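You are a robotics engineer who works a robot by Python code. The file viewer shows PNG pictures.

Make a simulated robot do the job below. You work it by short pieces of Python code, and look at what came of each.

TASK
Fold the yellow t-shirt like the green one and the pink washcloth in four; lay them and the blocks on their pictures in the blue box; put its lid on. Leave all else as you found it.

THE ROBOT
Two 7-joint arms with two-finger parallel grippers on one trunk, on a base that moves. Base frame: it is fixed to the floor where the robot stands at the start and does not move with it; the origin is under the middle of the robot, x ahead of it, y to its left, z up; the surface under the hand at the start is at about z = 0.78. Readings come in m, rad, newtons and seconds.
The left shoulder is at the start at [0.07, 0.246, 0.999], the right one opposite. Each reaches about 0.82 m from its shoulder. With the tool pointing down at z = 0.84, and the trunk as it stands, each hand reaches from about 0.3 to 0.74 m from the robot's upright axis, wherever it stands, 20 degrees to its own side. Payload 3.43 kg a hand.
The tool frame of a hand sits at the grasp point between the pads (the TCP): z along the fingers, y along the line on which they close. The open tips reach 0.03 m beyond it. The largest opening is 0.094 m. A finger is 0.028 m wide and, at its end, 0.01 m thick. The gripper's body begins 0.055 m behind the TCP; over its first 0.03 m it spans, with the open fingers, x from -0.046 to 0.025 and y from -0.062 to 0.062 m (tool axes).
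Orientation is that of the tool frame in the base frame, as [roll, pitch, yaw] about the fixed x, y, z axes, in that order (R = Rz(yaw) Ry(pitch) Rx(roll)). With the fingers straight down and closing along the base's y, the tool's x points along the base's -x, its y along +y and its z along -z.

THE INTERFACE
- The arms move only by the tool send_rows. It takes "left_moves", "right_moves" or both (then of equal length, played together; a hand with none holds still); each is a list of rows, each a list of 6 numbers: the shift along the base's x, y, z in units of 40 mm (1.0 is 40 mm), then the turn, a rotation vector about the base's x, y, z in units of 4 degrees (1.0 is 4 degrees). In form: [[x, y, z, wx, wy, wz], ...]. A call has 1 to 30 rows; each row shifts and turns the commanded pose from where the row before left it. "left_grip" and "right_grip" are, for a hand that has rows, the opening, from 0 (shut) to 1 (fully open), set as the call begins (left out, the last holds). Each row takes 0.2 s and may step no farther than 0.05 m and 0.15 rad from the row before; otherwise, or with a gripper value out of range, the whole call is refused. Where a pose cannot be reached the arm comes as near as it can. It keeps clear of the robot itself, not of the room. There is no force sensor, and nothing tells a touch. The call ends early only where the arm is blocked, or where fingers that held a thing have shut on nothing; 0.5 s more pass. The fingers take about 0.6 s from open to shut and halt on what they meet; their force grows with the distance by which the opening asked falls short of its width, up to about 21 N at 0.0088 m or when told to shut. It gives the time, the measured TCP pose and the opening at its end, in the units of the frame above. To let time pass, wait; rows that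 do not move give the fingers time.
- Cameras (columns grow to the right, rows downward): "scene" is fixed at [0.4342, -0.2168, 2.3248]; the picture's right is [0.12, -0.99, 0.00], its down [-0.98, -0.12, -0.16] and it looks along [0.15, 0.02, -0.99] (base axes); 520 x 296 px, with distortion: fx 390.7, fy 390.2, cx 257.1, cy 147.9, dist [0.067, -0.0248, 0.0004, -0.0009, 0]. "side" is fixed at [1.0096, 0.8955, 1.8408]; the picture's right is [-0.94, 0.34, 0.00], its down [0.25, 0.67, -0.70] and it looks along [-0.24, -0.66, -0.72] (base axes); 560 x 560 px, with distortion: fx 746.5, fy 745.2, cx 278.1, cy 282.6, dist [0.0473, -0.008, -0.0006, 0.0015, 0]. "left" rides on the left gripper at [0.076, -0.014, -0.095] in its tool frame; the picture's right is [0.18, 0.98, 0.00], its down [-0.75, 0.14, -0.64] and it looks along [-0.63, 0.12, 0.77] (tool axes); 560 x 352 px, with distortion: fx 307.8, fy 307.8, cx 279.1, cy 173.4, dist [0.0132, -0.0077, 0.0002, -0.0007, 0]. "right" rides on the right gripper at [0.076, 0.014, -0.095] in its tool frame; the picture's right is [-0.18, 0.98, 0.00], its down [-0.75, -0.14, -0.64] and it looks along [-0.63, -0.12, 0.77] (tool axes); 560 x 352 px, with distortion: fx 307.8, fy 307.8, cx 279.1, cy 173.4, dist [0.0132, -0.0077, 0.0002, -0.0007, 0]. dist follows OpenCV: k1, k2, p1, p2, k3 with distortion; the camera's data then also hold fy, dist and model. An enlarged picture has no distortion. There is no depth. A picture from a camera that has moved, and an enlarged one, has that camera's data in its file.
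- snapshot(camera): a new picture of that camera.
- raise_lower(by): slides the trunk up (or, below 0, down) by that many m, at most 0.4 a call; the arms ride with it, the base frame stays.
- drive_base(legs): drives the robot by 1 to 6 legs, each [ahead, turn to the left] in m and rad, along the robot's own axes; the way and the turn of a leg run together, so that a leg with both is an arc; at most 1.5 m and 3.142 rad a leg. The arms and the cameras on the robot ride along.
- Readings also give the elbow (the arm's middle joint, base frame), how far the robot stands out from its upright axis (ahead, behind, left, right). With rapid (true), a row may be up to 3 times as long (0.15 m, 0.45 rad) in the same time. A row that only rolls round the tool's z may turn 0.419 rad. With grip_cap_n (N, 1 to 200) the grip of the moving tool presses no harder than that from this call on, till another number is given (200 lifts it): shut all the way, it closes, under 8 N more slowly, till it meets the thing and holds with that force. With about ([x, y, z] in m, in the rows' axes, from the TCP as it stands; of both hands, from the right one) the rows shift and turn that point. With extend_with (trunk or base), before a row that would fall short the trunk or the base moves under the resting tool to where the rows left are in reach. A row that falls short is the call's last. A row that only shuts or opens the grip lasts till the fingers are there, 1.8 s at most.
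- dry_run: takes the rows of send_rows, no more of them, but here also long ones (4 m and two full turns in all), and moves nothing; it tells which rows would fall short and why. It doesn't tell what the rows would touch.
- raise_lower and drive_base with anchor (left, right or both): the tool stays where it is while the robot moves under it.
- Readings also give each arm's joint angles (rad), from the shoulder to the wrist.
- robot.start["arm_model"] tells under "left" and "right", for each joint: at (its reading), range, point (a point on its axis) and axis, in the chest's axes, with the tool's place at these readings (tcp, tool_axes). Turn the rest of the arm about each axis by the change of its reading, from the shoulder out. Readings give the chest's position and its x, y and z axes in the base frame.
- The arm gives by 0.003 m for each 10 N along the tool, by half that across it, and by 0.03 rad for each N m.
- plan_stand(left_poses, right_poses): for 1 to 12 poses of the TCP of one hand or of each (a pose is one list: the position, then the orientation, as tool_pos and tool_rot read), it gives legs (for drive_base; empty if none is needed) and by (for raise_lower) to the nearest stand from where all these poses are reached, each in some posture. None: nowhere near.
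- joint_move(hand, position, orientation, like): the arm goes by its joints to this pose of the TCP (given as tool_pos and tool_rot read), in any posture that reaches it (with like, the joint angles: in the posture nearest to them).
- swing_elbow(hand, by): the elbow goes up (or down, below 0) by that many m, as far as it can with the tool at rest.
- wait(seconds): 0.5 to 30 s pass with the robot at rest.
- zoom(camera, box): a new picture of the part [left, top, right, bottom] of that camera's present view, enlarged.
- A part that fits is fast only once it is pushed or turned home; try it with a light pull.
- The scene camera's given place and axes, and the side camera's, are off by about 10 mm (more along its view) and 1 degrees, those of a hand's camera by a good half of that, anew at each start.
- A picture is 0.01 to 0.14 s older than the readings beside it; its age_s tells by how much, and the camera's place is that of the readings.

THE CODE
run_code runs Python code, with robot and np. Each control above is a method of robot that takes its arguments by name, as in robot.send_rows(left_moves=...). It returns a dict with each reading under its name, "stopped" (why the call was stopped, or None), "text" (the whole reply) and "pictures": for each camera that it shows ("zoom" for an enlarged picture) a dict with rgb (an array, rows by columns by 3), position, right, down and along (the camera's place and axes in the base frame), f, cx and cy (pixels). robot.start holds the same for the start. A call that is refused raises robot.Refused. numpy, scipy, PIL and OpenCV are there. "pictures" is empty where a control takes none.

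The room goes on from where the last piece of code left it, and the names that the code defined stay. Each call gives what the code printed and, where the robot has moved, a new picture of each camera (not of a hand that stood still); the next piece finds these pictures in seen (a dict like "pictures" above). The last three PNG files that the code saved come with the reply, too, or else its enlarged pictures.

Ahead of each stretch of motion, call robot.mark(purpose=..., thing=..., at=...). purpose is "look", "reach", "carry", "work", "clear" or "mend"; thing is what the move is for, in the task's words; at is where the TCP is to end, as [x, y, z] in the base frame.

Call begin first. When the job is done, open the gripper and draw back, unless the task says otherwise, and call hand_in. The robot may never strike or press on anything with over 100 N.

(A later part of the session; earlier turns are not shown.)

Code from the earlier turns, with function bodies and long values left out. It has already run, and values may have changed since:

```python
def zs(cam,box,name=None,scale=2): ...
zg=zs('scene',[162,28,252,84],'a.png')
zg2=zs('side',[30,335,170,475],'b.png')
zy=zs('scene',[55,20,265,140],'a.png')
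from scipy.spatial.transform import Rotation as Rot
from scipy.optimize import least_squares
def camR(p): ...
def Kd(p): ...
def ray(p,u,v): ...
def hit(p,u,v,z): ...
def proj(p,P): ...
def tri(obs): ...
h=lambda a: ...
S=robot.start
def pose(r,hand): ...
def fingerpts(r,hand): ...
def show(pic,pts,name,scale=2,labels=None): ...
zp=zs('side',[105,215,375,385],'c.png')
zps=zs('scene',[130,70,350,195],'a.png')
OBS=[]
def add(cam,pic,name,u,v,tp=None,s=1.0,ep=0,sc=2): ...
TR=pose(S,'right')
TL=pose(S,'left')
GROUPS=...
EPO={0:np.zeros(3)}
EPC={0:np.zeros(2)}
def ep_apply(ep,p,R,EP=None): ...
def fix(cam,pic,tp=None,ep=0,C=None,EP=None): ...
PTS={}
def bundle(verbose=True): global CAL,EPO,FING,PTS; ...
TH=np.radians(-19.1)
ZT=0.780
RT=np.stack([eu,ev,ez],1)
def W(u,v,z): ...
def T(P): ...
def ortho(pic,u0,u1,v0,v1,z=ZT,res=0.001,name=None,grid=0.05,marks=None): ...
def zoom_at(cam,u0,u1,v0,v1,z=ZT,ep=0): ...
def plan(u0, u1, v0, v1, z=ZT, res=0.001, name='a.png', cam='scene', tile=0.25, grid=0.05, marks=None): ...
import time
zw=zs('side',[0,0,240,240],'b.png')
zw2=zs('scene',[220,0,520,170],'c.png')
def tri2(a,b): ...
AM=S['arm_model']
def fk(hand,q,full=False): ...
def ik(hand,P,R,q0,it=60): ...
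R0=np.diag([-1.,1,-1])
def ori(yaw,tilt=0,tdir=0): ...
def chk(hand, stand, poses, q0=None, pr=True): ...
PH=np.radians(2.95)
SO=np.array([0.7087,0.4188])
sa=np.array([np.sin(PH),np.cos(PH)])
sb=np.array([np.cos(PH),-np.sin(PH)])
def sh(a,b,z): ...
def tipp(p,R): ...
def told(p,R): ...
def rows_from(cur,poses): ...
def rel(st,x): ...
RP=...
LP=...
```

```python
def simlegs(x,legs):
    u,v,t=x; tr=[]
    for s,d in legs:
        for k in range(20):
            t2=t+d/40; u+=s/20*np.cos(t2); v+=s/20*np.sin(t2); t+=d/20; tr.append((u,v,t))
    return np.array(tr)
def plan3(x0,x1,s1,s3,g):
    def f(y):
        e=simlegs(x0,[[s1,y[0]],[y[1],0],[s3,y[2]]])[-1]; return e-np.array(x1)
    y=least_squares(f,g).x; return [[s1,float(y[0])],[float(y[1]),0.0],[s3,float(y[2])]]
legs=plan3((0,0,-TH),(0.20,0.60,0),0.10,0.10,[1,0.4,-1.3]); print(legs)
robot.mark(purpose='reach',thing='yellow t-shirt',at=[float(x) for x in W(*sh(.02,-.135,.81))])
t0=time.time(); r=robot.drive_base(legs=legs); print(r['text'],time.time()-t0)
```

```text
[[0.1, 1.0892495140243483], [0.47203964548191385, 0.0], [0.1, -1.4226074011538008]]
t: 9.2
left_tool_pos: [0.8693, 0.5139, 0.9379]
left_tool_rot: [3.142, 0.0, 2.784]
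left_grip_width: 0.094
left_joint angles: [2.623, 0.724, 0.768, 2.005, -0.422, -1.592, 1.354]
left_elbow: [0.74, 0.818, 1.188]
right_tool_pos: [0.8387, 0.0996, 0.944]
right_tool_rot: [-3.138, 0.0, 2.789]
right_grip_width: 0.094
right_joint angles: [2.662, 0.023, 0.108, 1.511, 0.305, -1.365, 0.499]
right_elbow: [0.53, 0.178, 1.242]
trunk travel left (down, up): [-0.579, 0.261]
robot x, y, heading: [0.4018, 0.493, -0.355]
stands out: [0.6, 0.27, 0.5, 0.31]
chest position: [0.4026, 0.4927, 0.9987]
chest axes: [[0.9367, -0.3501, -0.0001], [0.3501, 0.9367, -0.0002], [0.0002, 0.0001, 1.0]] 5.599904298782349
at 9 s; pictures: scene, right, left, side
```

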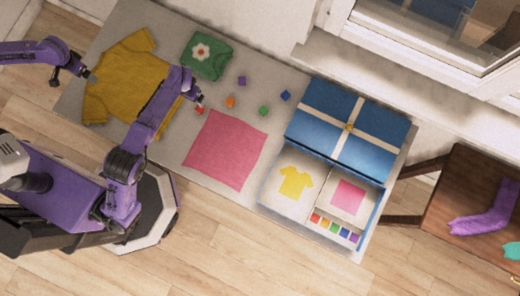

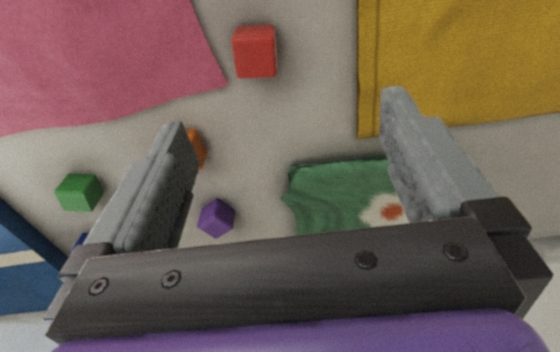

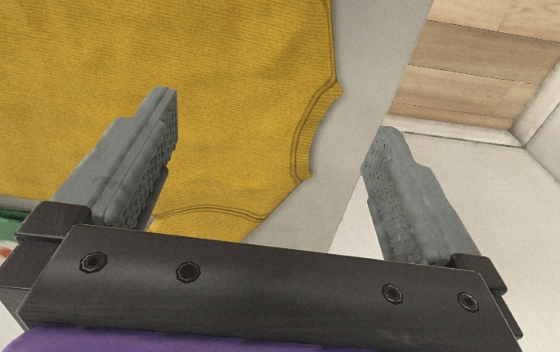

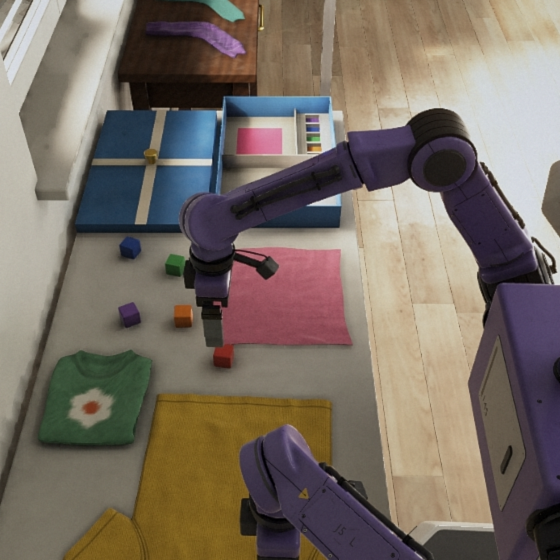

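```python
R1=r; EPO[1]=np.zeros(3); EPC[1]=np.array(r['robot x, y, heading'][:2]); EP=1
pr1=seen['right']; pl1=seen['left']; TR1=pose(r,'right'); TL1=pose(r,'left')
show(fix('right',pr1,ep=1),[PTS[n] for n in('pinkFL','hemF','lidNL')],'a.png')
show(fix('left',pl1,ep=1),[],'b.png')
za1=zs('side',[165,275,259,369]); show(fix('side',za1),list(fingerpts(r,'right').values()),'c.png')
```

```text
at 9 s; pictures: a.png, b.png, c.png
```

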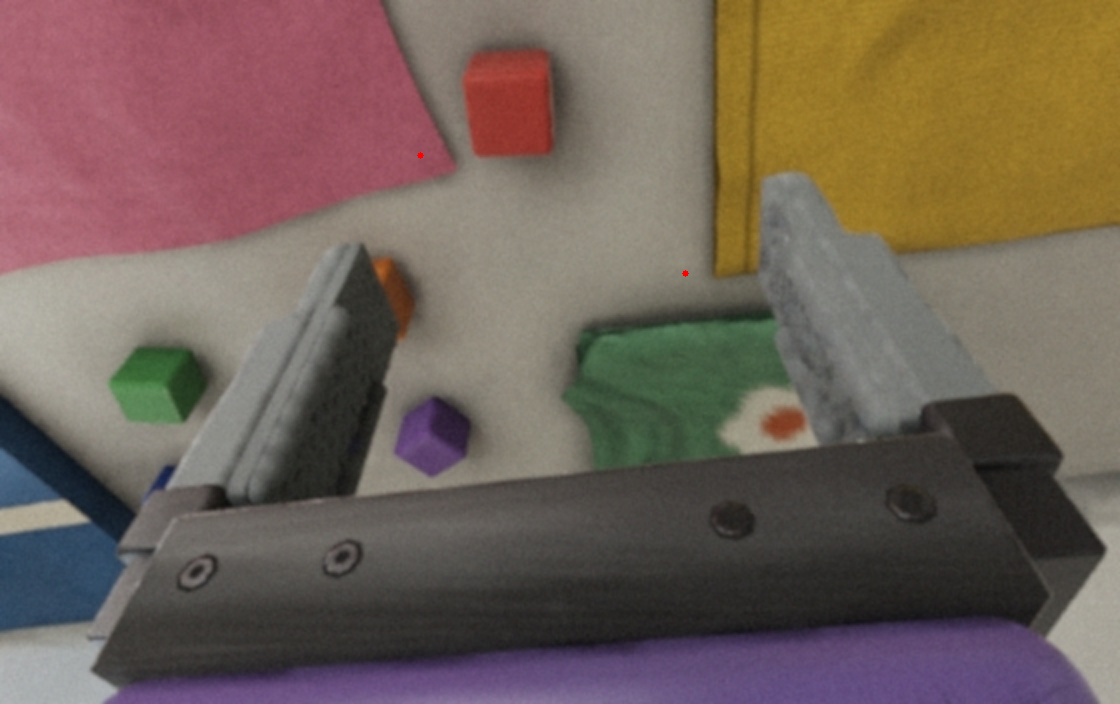

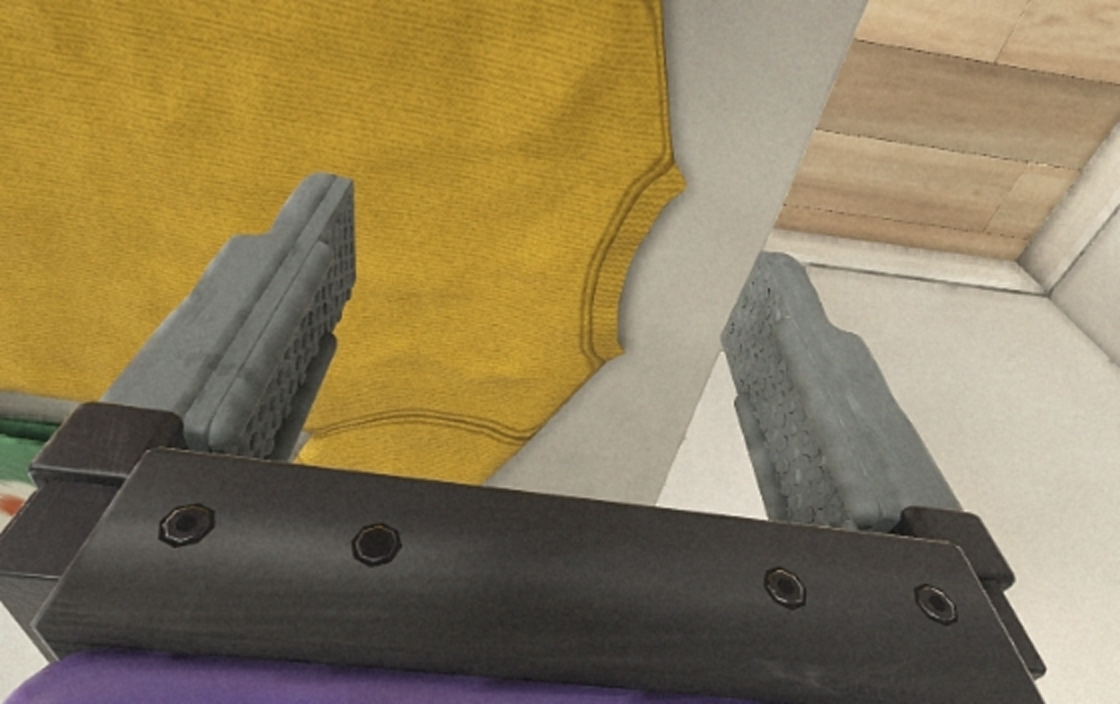

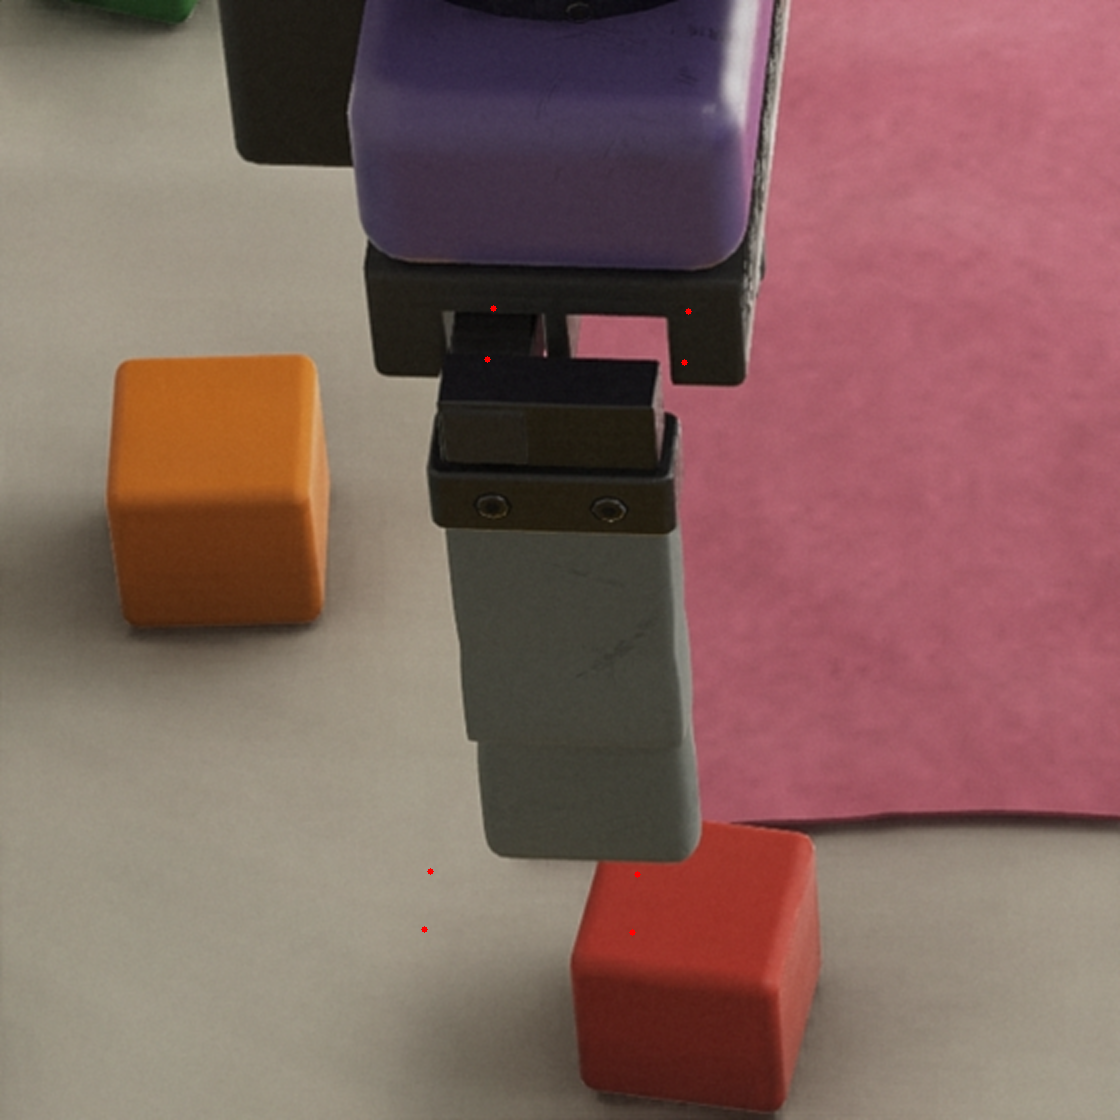

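```python
for n,(u,v) in {'pinkFL':(457,169),'hemF':(716,277),'flower':(783,423),'redT':(510,115),'greenT':(148,402)}.items(): add('right',pr1,n,u,v,TR1,0.8,1)
for n,(u,v) in {'colN':(686,187),'colF':(624,351),'seamF':(527,438)}.items(): add('left',pl1,n,u,v,TL1,0.8,1)
for n,(u,v) in {'colN':(164,262),'colF':(228,164),'seamF':(316,110)}.items(): add('scene',zy,n,u,v,None,0.8)
add('scene',zg,'flower',457,252); add('side',zg2,'flower',488,580,s=2)
pz=fix('scene',zps)
def addT(n,u,v,z):
    q=proj(pz,[W(u,v,z)])[0]; OBS.append(('scene',zps,q[0],q[1],n,None,0.7,0))
addT('redT',1.0-633*.0004,0.4-167*.0004,.812); addT('greenT',1.0-363*.0004,0.4-750*.0004,.812)
add('side',za1,'redT',695,897,s=2); add('side',zp,'greenT',290,394,s=1.5)
for k,(u,v) in {(-1,1,1):(492,858),(1,1,1):(692,862)}.items(): add('side',za1,('F',TR1,0.047)+k,u,v,None,2.5,1)
GROUPS[4]=(['hemN','hemF','slF','slN','colN','colF','seamF'],0.0015); GROUPS.append((['redT','greenT'],0.0003))
bundle()
for n in ['hemN','hemF','slF','slN','colN','colF','pinkFL','pinkNR','redT','greenT','flower','boxFL','boxFR','lidNL','sp_hemL']: print(n,T(PTS[n]).round(4))
```

```text
rms 0.4018074693074776
scene [-4.  -5.4 -9.5] [ 0.33 -0.15 -0.49]
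side [ 2.7  1.8 -7.9] [ 0.27 -0.31 -0.67]
left [ 1.5 -2.4 -4.9] [-0.37  0.12 -0.27]
right [-2.2  0.1 -9.5] [-0.29 -0.18 -0.19]
[0.0133 0.0301 0.0009 0.0094] {0: array([0., 0., 0.]), 1: array([-0.0066, -0.0035, -0.0146])}
hemN [0.5583 0.4267 0.784 ]
hemF [0.8591 0.4113 0.7837]
slF [0.908  0.6234 0.7844]
slN [0.5341 0.6437 0.7843]
colN [0.6814 0.8204 0.784 ]
colF [0.7792 0.8148 0.7836]
pinkFL [0.7753 0.3011 0.7824]
pinkNR [0.5184 0.0401 0.7825]
redT [0.748  0.3347 0.8097]
greenT [0.856  0.101  0.8097]
flower [0.9672 0.4442 0.7921]
boxFL [ 0.7815 -0.0301  0.8416]
boxFR [ 0.7814 -0.4554  0.8416]
lidNL [ 0.8019 -0.0144  0.804 ]
sp_hemL [ 0.5888 -0.095   0.7834]
at 9 s; pictures: none, as the robot has not moved
```

```python
from scipy.interpolate import PchipInterpolator
from scipy.spatial.transform import Slerp
LAST=r; CMD={}
def sync(r):
    global LAST; LAST=r
    for hd in('left','right'): CMD[hd]=pose(r,hd)
sync(r)
def to_true(p,R):
    p,R=ep_apply(EP,p,R); return RT.T@p,RT.T@R
def to_told(p,R):
    e=EPO[EP]; c=np.r_[EPC[EP],0]; Rz=Rot.from_rotvec([0,0,e[2]]).as_matrix()
    return Rz.T@(RT@p-c-np.array([e[0],e[1],0]))+c,Rz.T@RT@R
def cur(hd): return to_true(*CMD[hd])
def tipof(x): return x[0]+0.03*x[1][:,2]
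def meas(hd,r=None): return to_true(*pose(r or LAST,hd))
def stand(r=None):
    r=r or LAST; x=r['robot x, y, heading']; p,R=to_true(np.array([x[0],x[1],0]),Rot.from_rotvec([0,0,x[2]]).as_matrix())
    return (p[0],p[1],np.degrees(np.arctan2(R[1,0],R[0,0])),r['chest position'][2])
def sample(ways,vmax=0.035,wmax=0.12,ease=True,nmin=1):
    # ways: {hand:[poses]} same count; starts at the commanded pose
    full={hd:[cur(hd)]+list(w) for hd,w in ways.items()}; m=len(next(iter(full.values())))
    d=[max(max(np.linalg.norm(w[i+1][0]-w[i][0])/vmax,Rot.from_matrix(w[i+1][1]@w[i][1].T).magnitude()/wmax) for w in full.values())+1e-3 for i in range(m-1)]
    s=np.r_[0,np.cumsum(d)]; n=max(nmin,int(np.ceil(s[-1]+(1.5 if ease and s[-1]>1 else 0))))
    while True:
        w=np.ones(n)
        if ease and n>=4: w[0]=0.45;w[1]=0.85;w[-1]=0.35;w[-2]=0.75
        t=np.minimum(np.cumsum(w)/w.sum()*s[-1],s[-1]); out={}; ok=True
        for hd,wp in full.items():
            P=PchipInterpolator(s,np.array([x[0] for x in wp]))(t); Q=Slerp(s,Rot.from_matrix([x[1] for x in wp]))(t).as_matrix()
            out[hd]=list(zip(P,Q)); rw=np.array(rows_from(wp[0],out[hd]))
            if np.linalg.norm(rw[:,:3],axis=1).max()*0.04>0.049 or np.radians(np.linalg.norm(rw[:,3:],axis=1).max()*4)>0.147: ok=False
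        if ok: return out
        n+=1
def report(r):
    for hd in('left','right'):
        m=meas(hd,r); c=cur(hd)
        print(hd,'tip',tipof(m).round(4),'err mm',((m[0]-c[0])*1000).round(1),'rot err %.1f'%np.degrees(Rot.from_matrix(m[1]@c[1].T).magnitude()),'w',r[hd+'_grip_width'],'q',np.round(r[hd+'_joint angles'],2))
    print('t',r['t'],'chest z',r['chest position'][2],'stopped:',r['stopped'])
def go(L=None,R=None,lg=None,rg=None,dry=False,vmax=0.035,wmax=0.12,ease=True,nmin=1,quiet=False,**kw):
    global LAST
    ways={k:v for k,v in(('left',L),('right',R)) if v is not None}
    sm=sample(ways,vmax,wmax,ease,nmin); tl={hd:[to_told(*x) for x in v] for hd,v in sm.items()}; n=len(next(iter(tl.values())))
    if dry:
        st=int(np.ceil(n/30)); a={hd+'_moves':rows_from(CMD[hd],v[::-1][::st][::-1]) for hd,v in tl.items()}
        print(n,'rows:',robot.dry_run(**a)['text']); return
    for i in range(0,n,30):
        a={hd+'_moves':rows_from(CMD[hd],v[i:i+30]) for hd,v in tl.items()}
        if lg is not None: a['left_grip']=float(min(1,lg/0.094))
        if rg is not None: a['right_grip']=float(min(1,rg/0.094))
        r=robot.send_rows(**a,**kw); LAST=r
        for hd,v in tl.items(): CMD[hd]=v[i:i+30][-1]
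        if r['stopped']:
            report(r); print(r['text']); sync(r); raise RuntimeError('stopped')
    if not quiet: report(r)
    return r
def mark(purpose,thing,x): robot.mark(purpose=purpose,thing=thing,at=[round(float(a),4) for a in to_told(*x)[0]])
print(stand(),tipof(cur('left')),tipof(cur('right')))
Rg=tipp(sh(.019,-.1385,.81),ori(87)); Lg=tipp(sh(.278,-.203,.81),ori(-93))
Rw=[tipp(sh(.019,-.125,.86),ori(80)),Rg]; Lw=[tipp(sh(.285,-.195,.86),ori(-86)),Lg]
go(L=Lw,R=Rw,dry=True)
def foldarc(a,b0,bf,b1,z1,yaw,tilt,hk=0.85,n=6,z0=ZT):
    # tip path from b0 over to b1; leaning back toward the crease at the end
    out=[]; sg=np.sign(b1-b0); rr=abs(b1-b0)/2
    for k in range(1,n+1):
        th=np.pi*k/n; f=k/n
        out.append(tipp(sh(a,(b0+b1)/2-sg*rr*np.cos(th),z0+(z1-z0)*f+hk*rr*np.sin(th)),ori(yaw,tilt*f,(177 if sg>0 else -3))))
    return out
go(L=Lw+foldarc(.278,-.203,0,.02,.80,-93,25),R=Rw+foldarc(.019,-.1385,0,-.04,.80,87,40),dry=True)
```

```text
(np.float64(0.21324970063753404), np.float64(0.591868697136803), np.float64(-2.074404146617245), 0.9987) [0.65064317 0.75822835 0.9079    ] [0.75143269 0.35511711 0.91400019]
16 rows: every row is in reach
25 rows: every row is in reach
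at 9 s; pictures: scene, side
```

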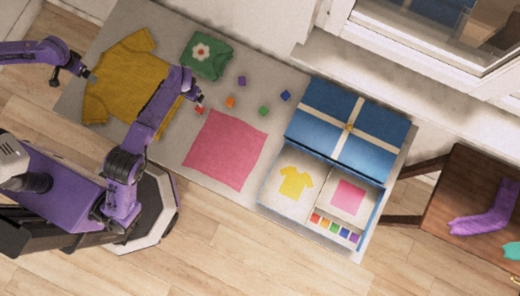

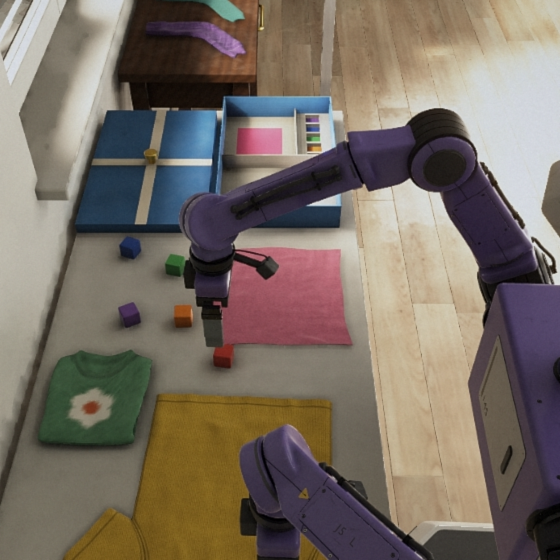

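```python
Rg=tipp(sh(.019,-.136,.80),ori(87)); Lg=tipp(sh(.276,-.200,.80),ori(-93))
Rw=[tipp(sh(.019,-.125,.85),ori(80)),Rg]; Lw=[tipp(sh(.283,-.192,.85),ori(-86)),Lg]
mark('reach','yellow t-shirt',Rg)
t0=time.time(); r=go(L=Lw,R=Rw,lg=0.042,rg=0.040,wmax=0.14); print(time.time()-t0)
def hcam(hd,r=None): return fix(hd,robot.snapshot(camera=hd)['pictures'][hd],ep=EP)
pR=hcam('right'); pL=hcam('left')
show(pR,[PTS['hemN'],PTS['hemF']]+[W(*sh(.019+da,-.136+db,.783)) for da in(-.013,.013) for db in(-.02,.02)],'a.png')
show(pL,[PTS['slN'],W(.487,.728,.784)]+[W(*sh(.276+da,-.2+db,.783)) for da in(-.013,.013) for db in(-.021,.021)],'b.png')
```

```text
left tip [0.5227 0.7048 0.8001] err mm [-0.4  0.   0.1] rot err 0.3 w 0.0416 q [ 2.25  0.82  1.05  2.47 -0.85 -1.46  0.32]
right tip [0.573  0.4448 0.7998] err mm [-0.8  0.1 -0.2] rot err 0.2 w 0.0402 q [ 2.78  0.23  0.48  2.28 -0.35 -0.83 -0.5 ]
t 12.5 chest z 0.9987 stopped: None
2.1827967166900635
at 12 s; pictures: scene, right, left, side, a.png, b.png
```

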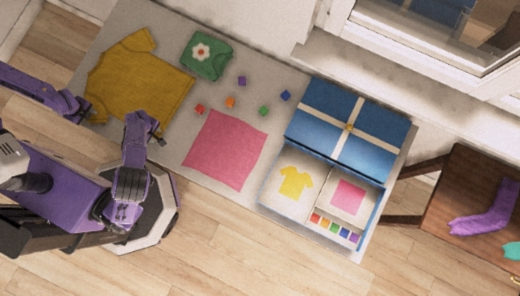

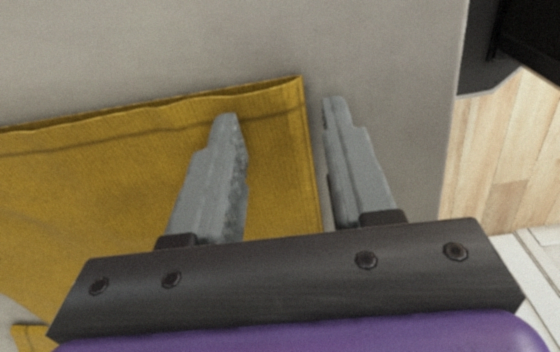

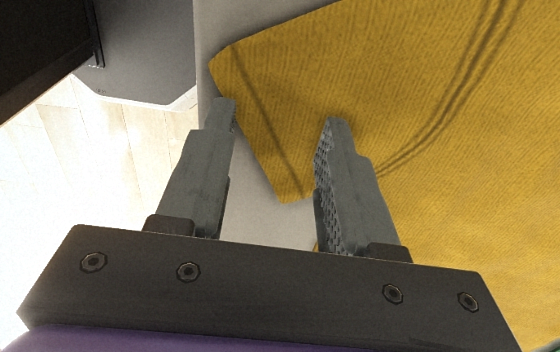

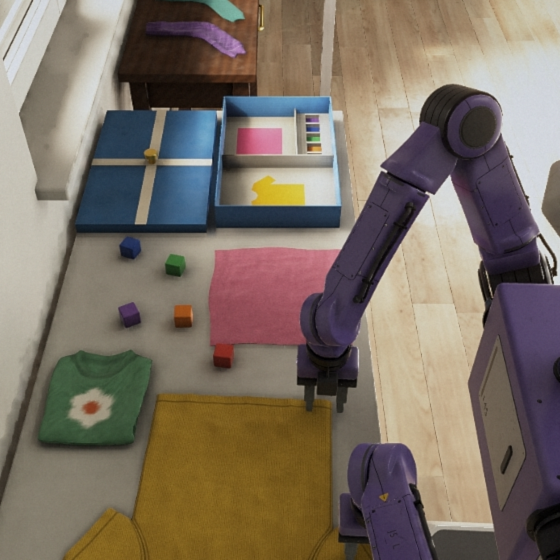

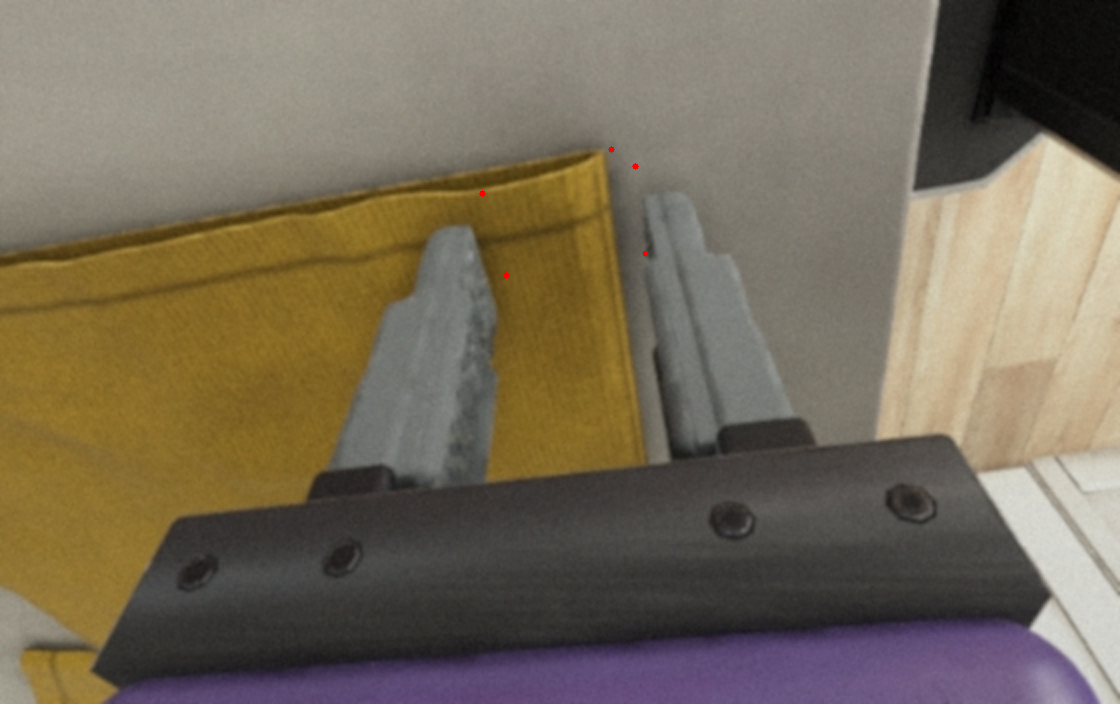

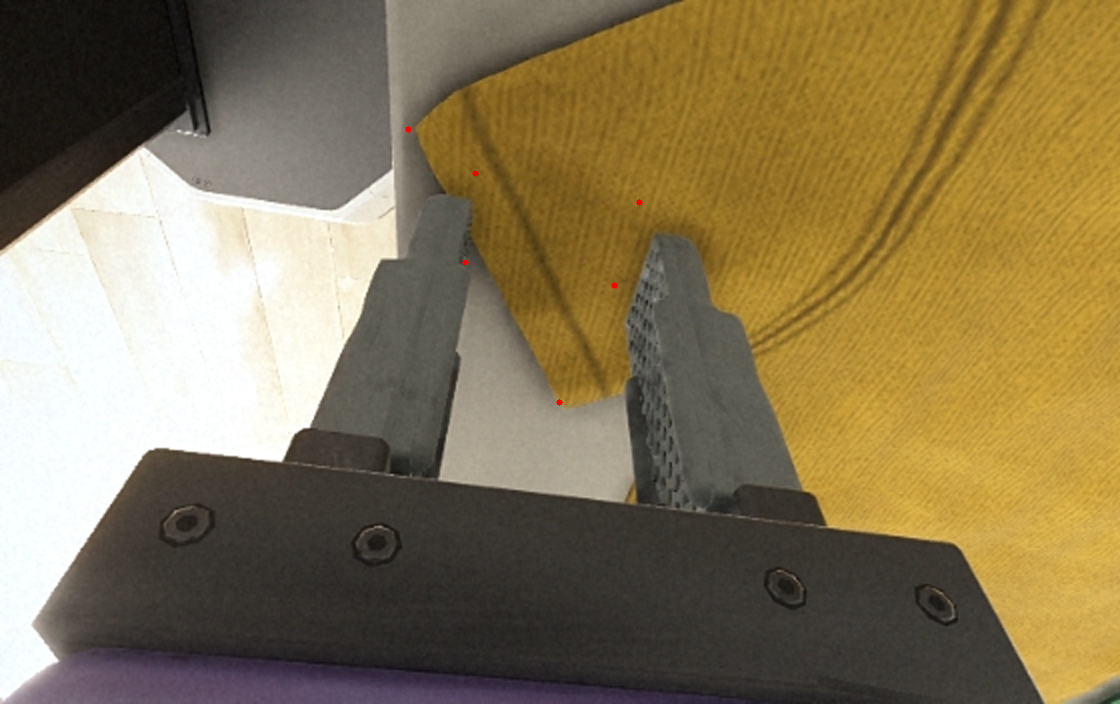

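```python
add('right',robot.snapshot(camera='right')['pictures']['right'],'hemN',604,153,None,1.5,1)
add('left',robot.snapshot(camera='left')['pictures']['left'],'slN',566,406,None,1.5,1)
Rg=tipp(sh(.020,-.1345,.7805),ori(87)); Lg=tipp(sh(.276,-.198,.7805),ori(-93))
mark('reach','yellow t-shirt',Rg)
r=go(L=[Lg],R=[Rg],vmax=0.008)
```

```text
left tip [0.5245 0.7044 0.7826] err mm [-0.7 -0.2  2.1] rot err 0.0 w 0.0416 q [ 2.19  0.81  1.03  2.46 -0.93 -1.44  0.33]
right tip [0.5753 0.446  0.7829] err mm [-0.2  0.4  2.4] rot err 0.2 w 0.0402 q [ 2.74  0.2   0.47  2.28 -0.39 -0.77 -0.5 ]
t 13.6 chest z 0.9982 stopped: None
at 14 s; pictures: scene, right, left, side
```

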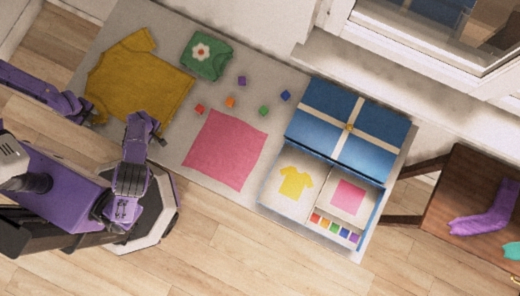

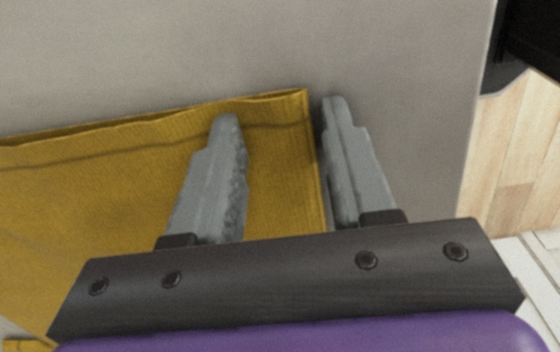

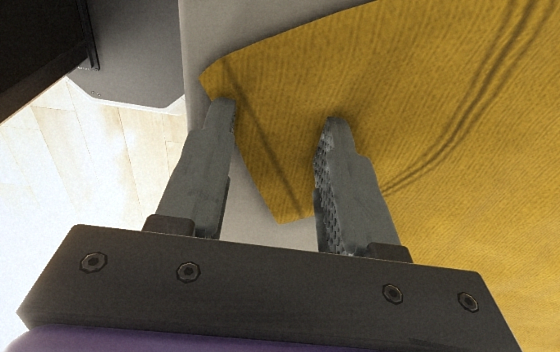

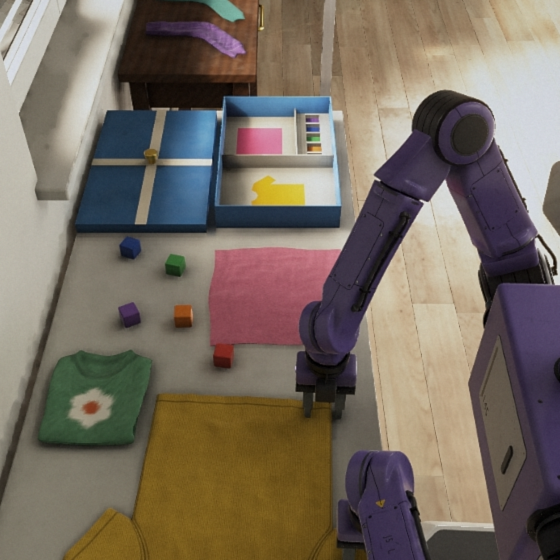

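```python
def grip(lg=None,rg=None,n=1,**kw):
    global LAST
    a={}
    if lg is not None: a['left_moves']=[[0]*6]*n; a['left_grip']=float(min(1,lg/0.094))
    if rg is not None: a['right_moves']=[[0]*6]*n; a['right_grip']=float(min(1,rg/0.094))
    r=robot.send_rows(**a,**kw); LAST=r; report(r); return r
r=grip(0,0,grip_cap_n=7.5)
zs('right',[170,40,400,230],'a.png'); zs('left',[150,40,400,240],'b.png'); zs('side',[270,360,380,470],'c.png');
```

```text
left tip [0.5246 0.7041 0.7826] err mm [-0.6 -0.4  2.1] rot err 0.3 w 0.0043 q [ 2.19  0.81  1.03  2.47 -0.94 -1.44  0.33]
right tip [0.5761 0.4459 0.7831] err mm [0.5 0.3 2.6] rot err 0.4 w 0.0041 q [ 2.74  0.2   0.46  2.28 -0.39 -0.76 -0.5 ]
t 17.3 chest z 0.9979 stopped: None
at 17 s; pictures: scene, right, left, side, a.png, b.png, c.png
```

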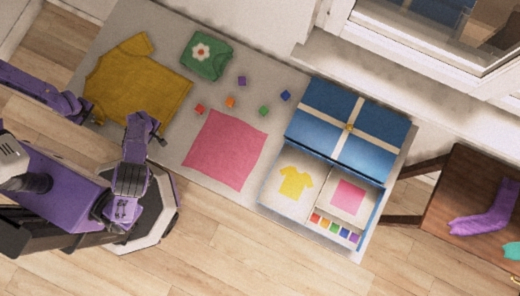

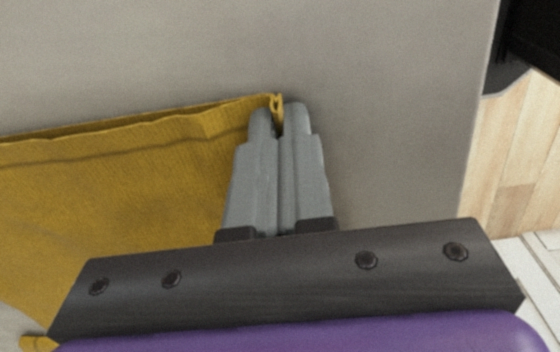

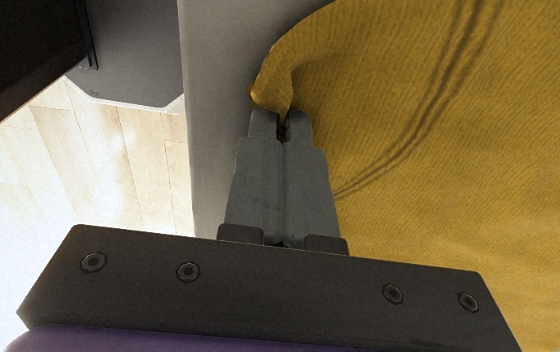

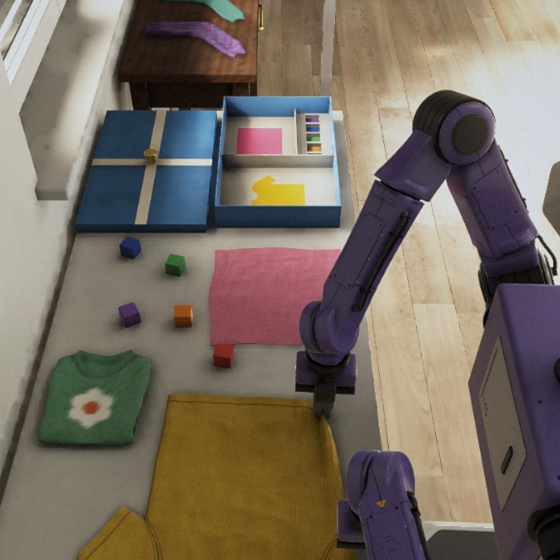

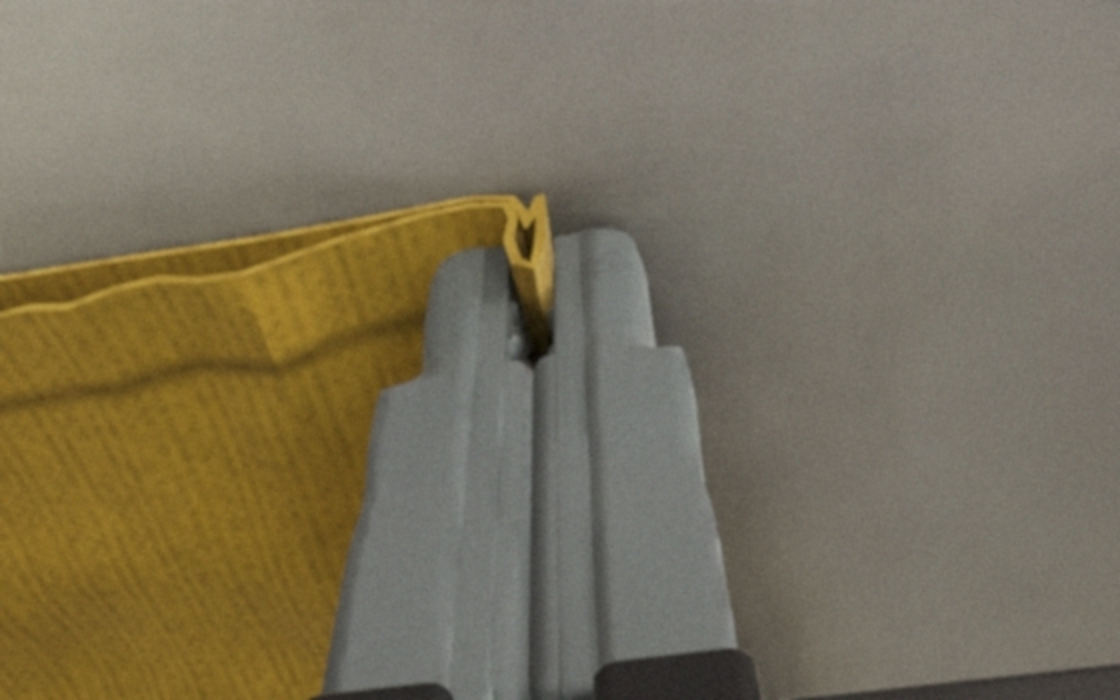

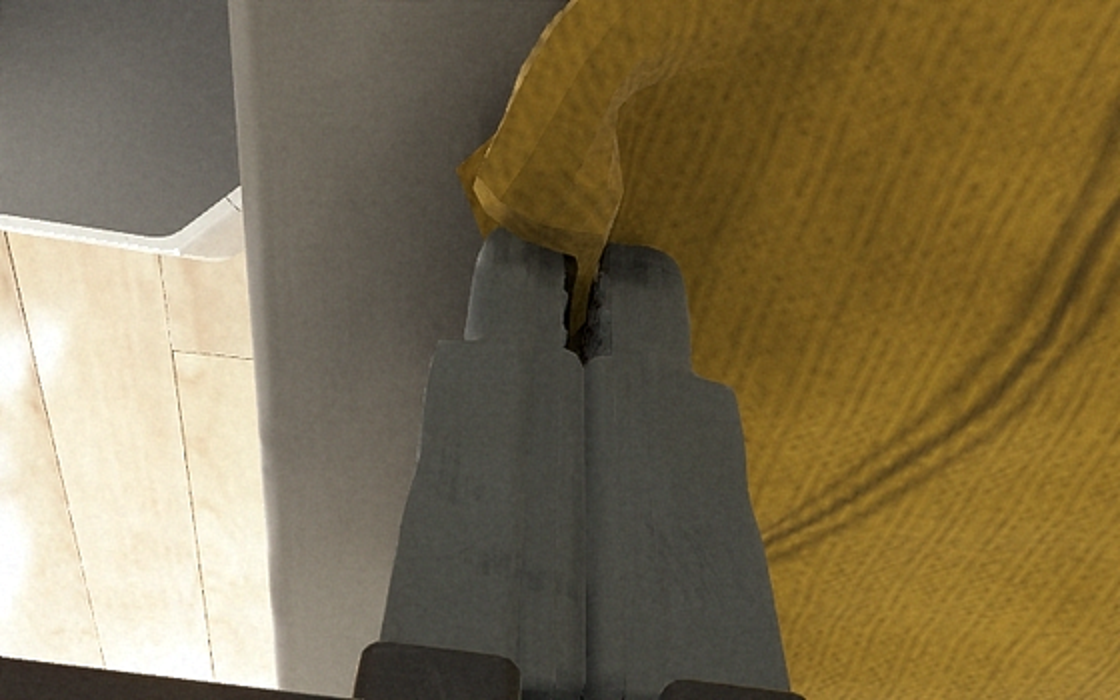

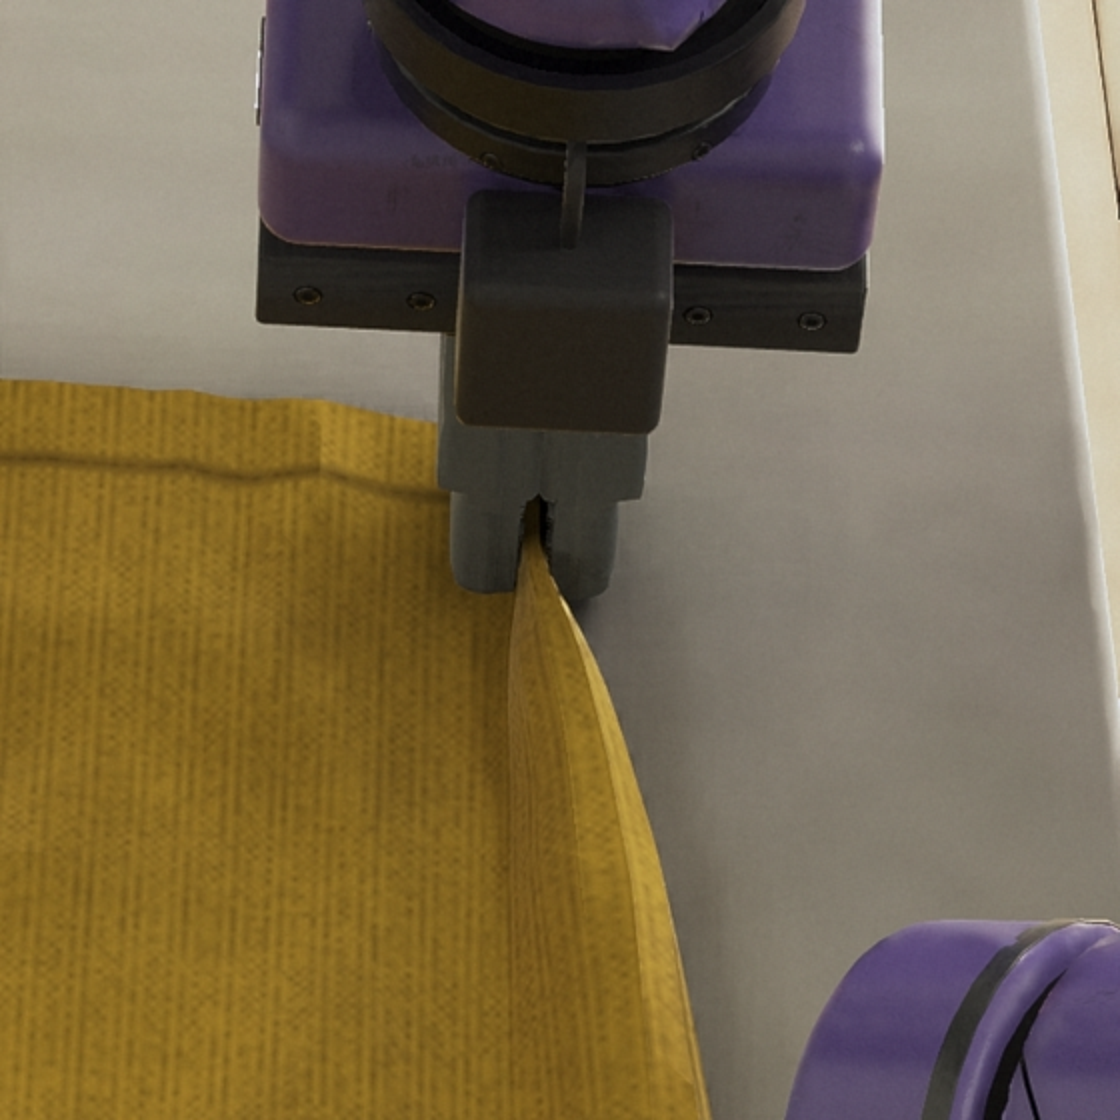

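```python
o=plan(0.45,1.0,0.35,0.90,z=0.783,res=0.00055,name='a.png',tile=0.28,marks=[sh(a,b,0) for a,b in[(0,.151),(0,-.151),(.296,.2395),(.229,.151),(.398,-.049),(.398,.049)]])
```

```text
at 17 s; pictures: a.png
```

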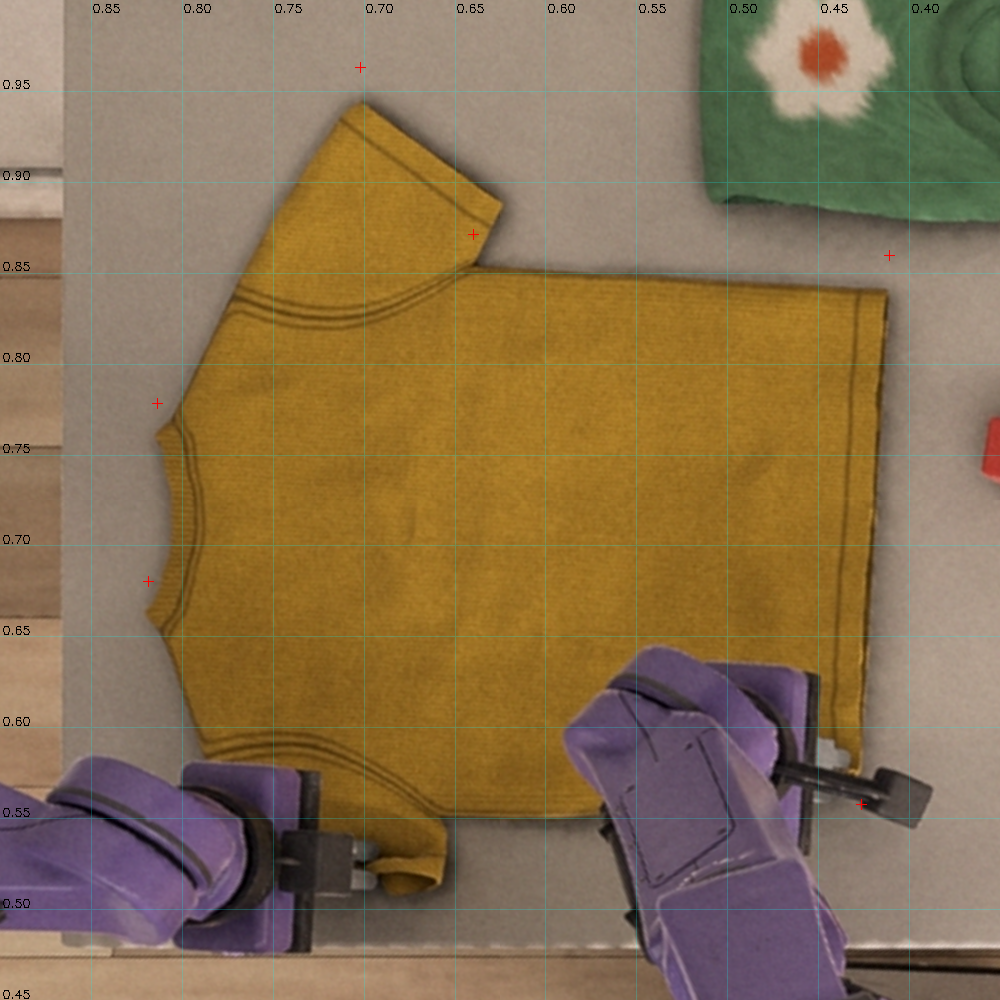

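```python
SO=SO+np.array([-0.0185,0.001])
def toab(p): d=p[:2]-SO; return d@sa,d@sb
aR,bR=toab(tipof(cur('right'))); aL,bL=toab(tipof(cur('left'))); print(aR,bR,aL,bL)
Lw=foldarc(aL,bL,0,0.006,.798,-93,28,hk=0.8,n=8,z0=.783); Rw=foldarc(aR,bR,0,-.056,.798,87,40,hk=0.72,n=8,z0=.783)
go(L=Lw,R=Rw,dry=True,vmax=0.022)
mark('work','yellow t-shirt',Rw[-1])
r=go(L=Lw,R=Rw,vmax=0.022,grip_cap_n=200)
o=plan(0.45,1.0,0.35,0.90,z=0.785,res=0.00055,name='a.png',tile=0.28,marks=[sh(a,-.083,0) for a in(0,.1,.2,.3,.38)])
zs('side',[150,340,370,560],'b.png');
```

```text
0.01995341782725017 -0.11597305124686785 0.2759534178272503 -0.17947305124686777
15 rows: every row is in reach
left tip [0.7101 0.6948 0.7986] err mm [-0.3 -0.2  0.6] rot err 0.3 w 0.0038 q [ 1.89  0.36  1.04  1.26 -0.14 -2.04 -0.18]
right tip [0.6351 0.4428 0.7983] err mm [-0.2  0.1  0.3] rot err 0.2 w 0.0035 q [ 2.18  0.16  0.51  1.43  0.34 -1.88 -0.48]
t 20.9 chest z 0.9987 stopped: None
at 21 s; pictures: scene, right, left, side, a.png, b.png
```

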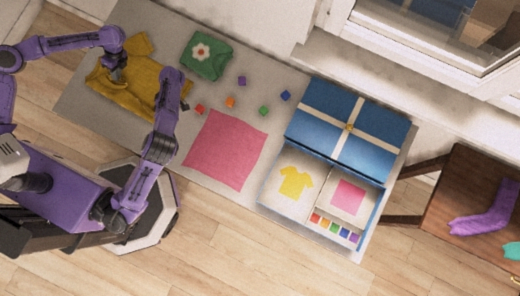

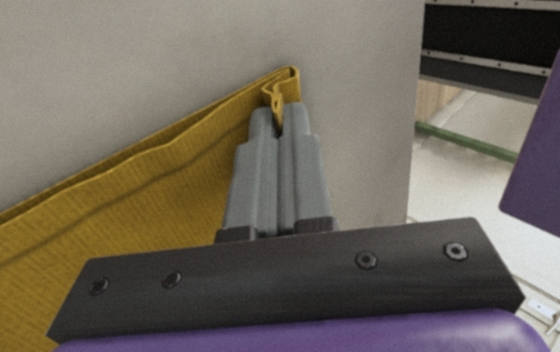

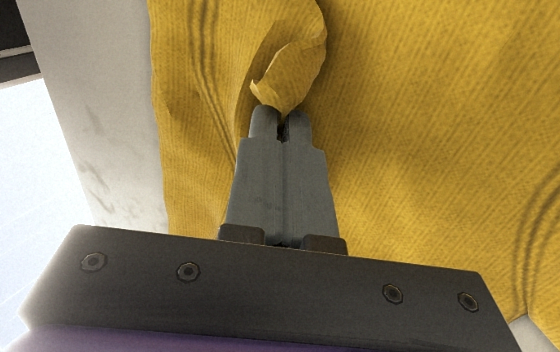

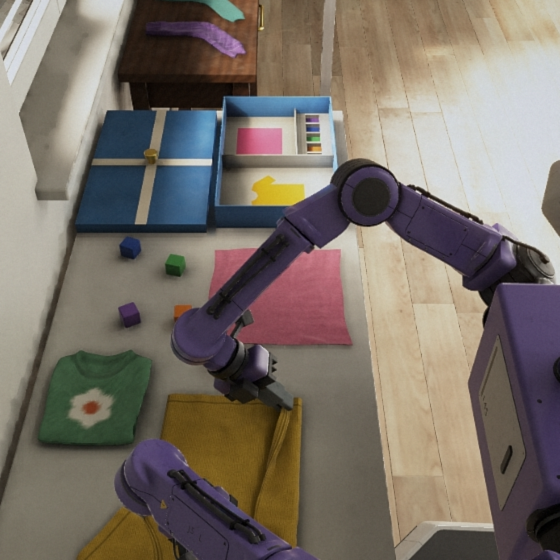

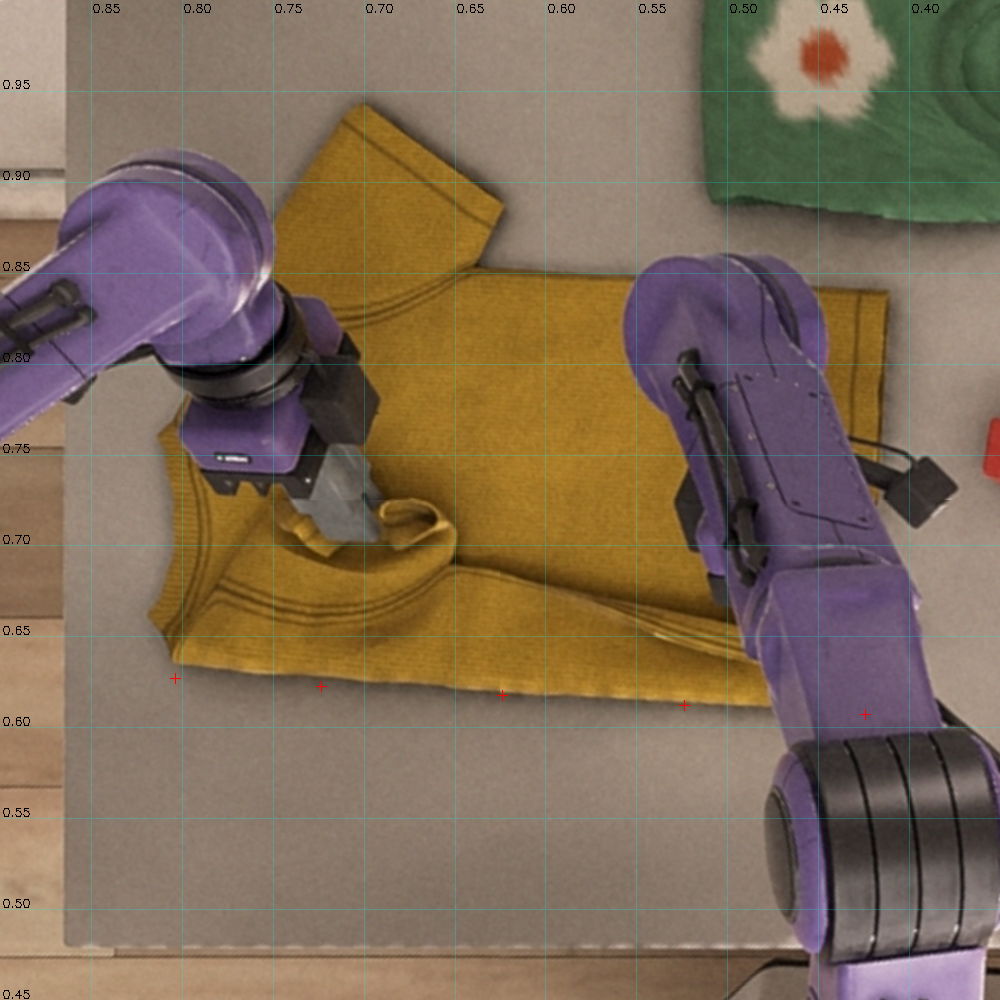

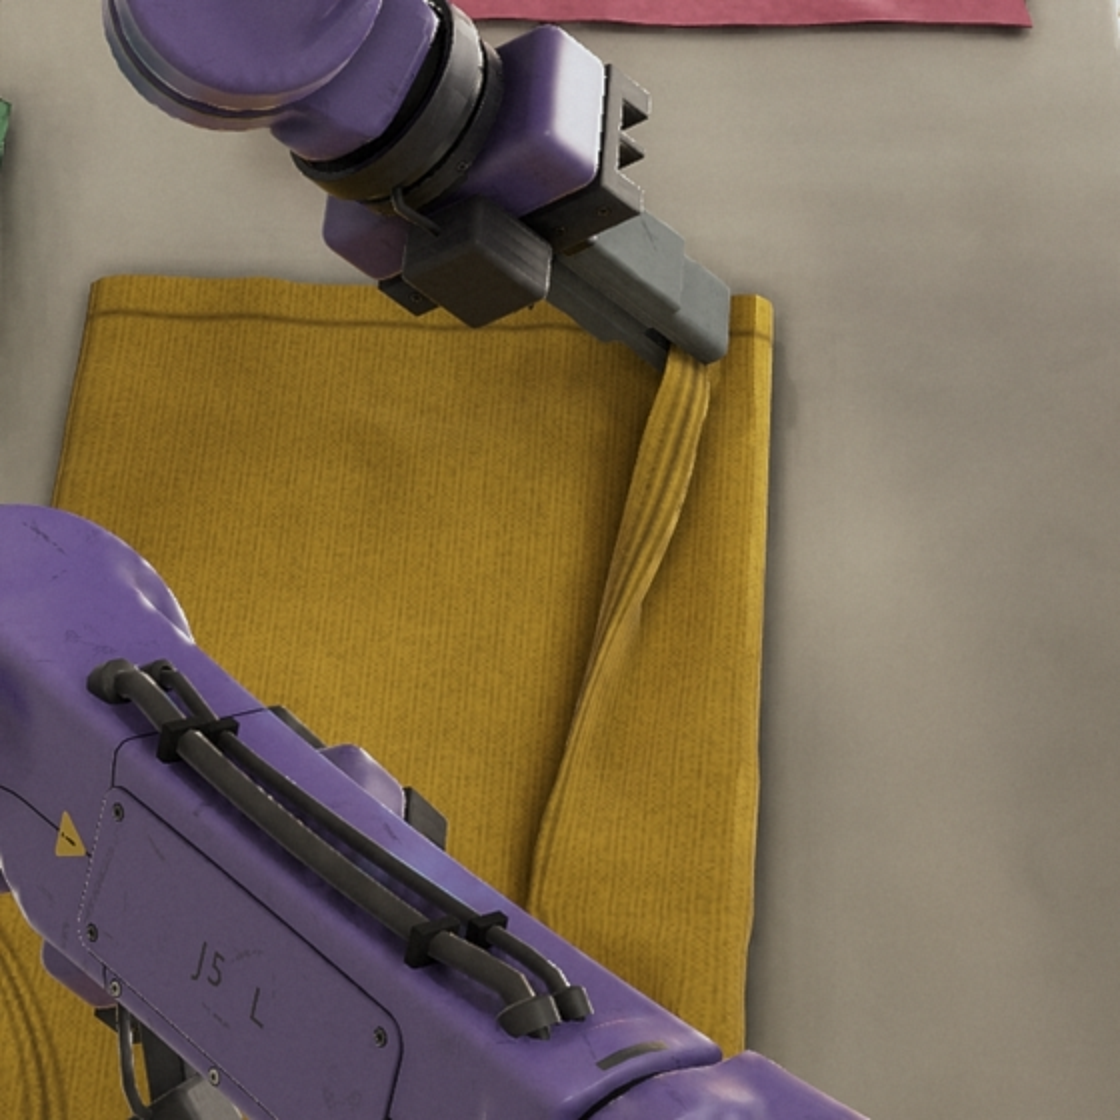

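```python
Lw=[tipp(sh(aL,0.04,.815),ori(-93,26,177)),tipp(sh(aL,0.135,.85),ori(-93))]
Rw=[tipp(sh(aR,-0.025,.812),ori(87,38,177)),tipp(sh(aR,0.075,.85),ori(87))]
mark('clear','yellow t-shirt',Rw[-1])
r=go(L=Lw,R=Rw,lg=0.02,rg=0.02,vmax=0.022,wmax=0.1)
o=plan(0.45,1.0,0.35,0.90,z=0.785,res=0.00055,name='a.png',tile=0.28,marks=[sh(a,-.083,0) for a in(0,.1,.2,.3,.38)])
zs('side',[150,340,370,560],'b.png');
```

```text
left tip [0.8395 0.6885 0.8505] err mm [0.3 0.1 0.5] rot err 0.2 w 0.0197 q [ 1.95  0.29  1.11  1.05 -0.53 -1.77 -0.39]
right tip [0.7664 0.4361 0.8493] err mm [ 0.3  0.1 -0.7] rot err 0.2 w 0.0197 q [ 2.4   0.17  0.5   1.46 -0.13 -1.31 -0.66]
t 23.4 chest z 0.9989 stopped: None
at 23 s; pictures: scene, right, left, side, a.png, b.png
```

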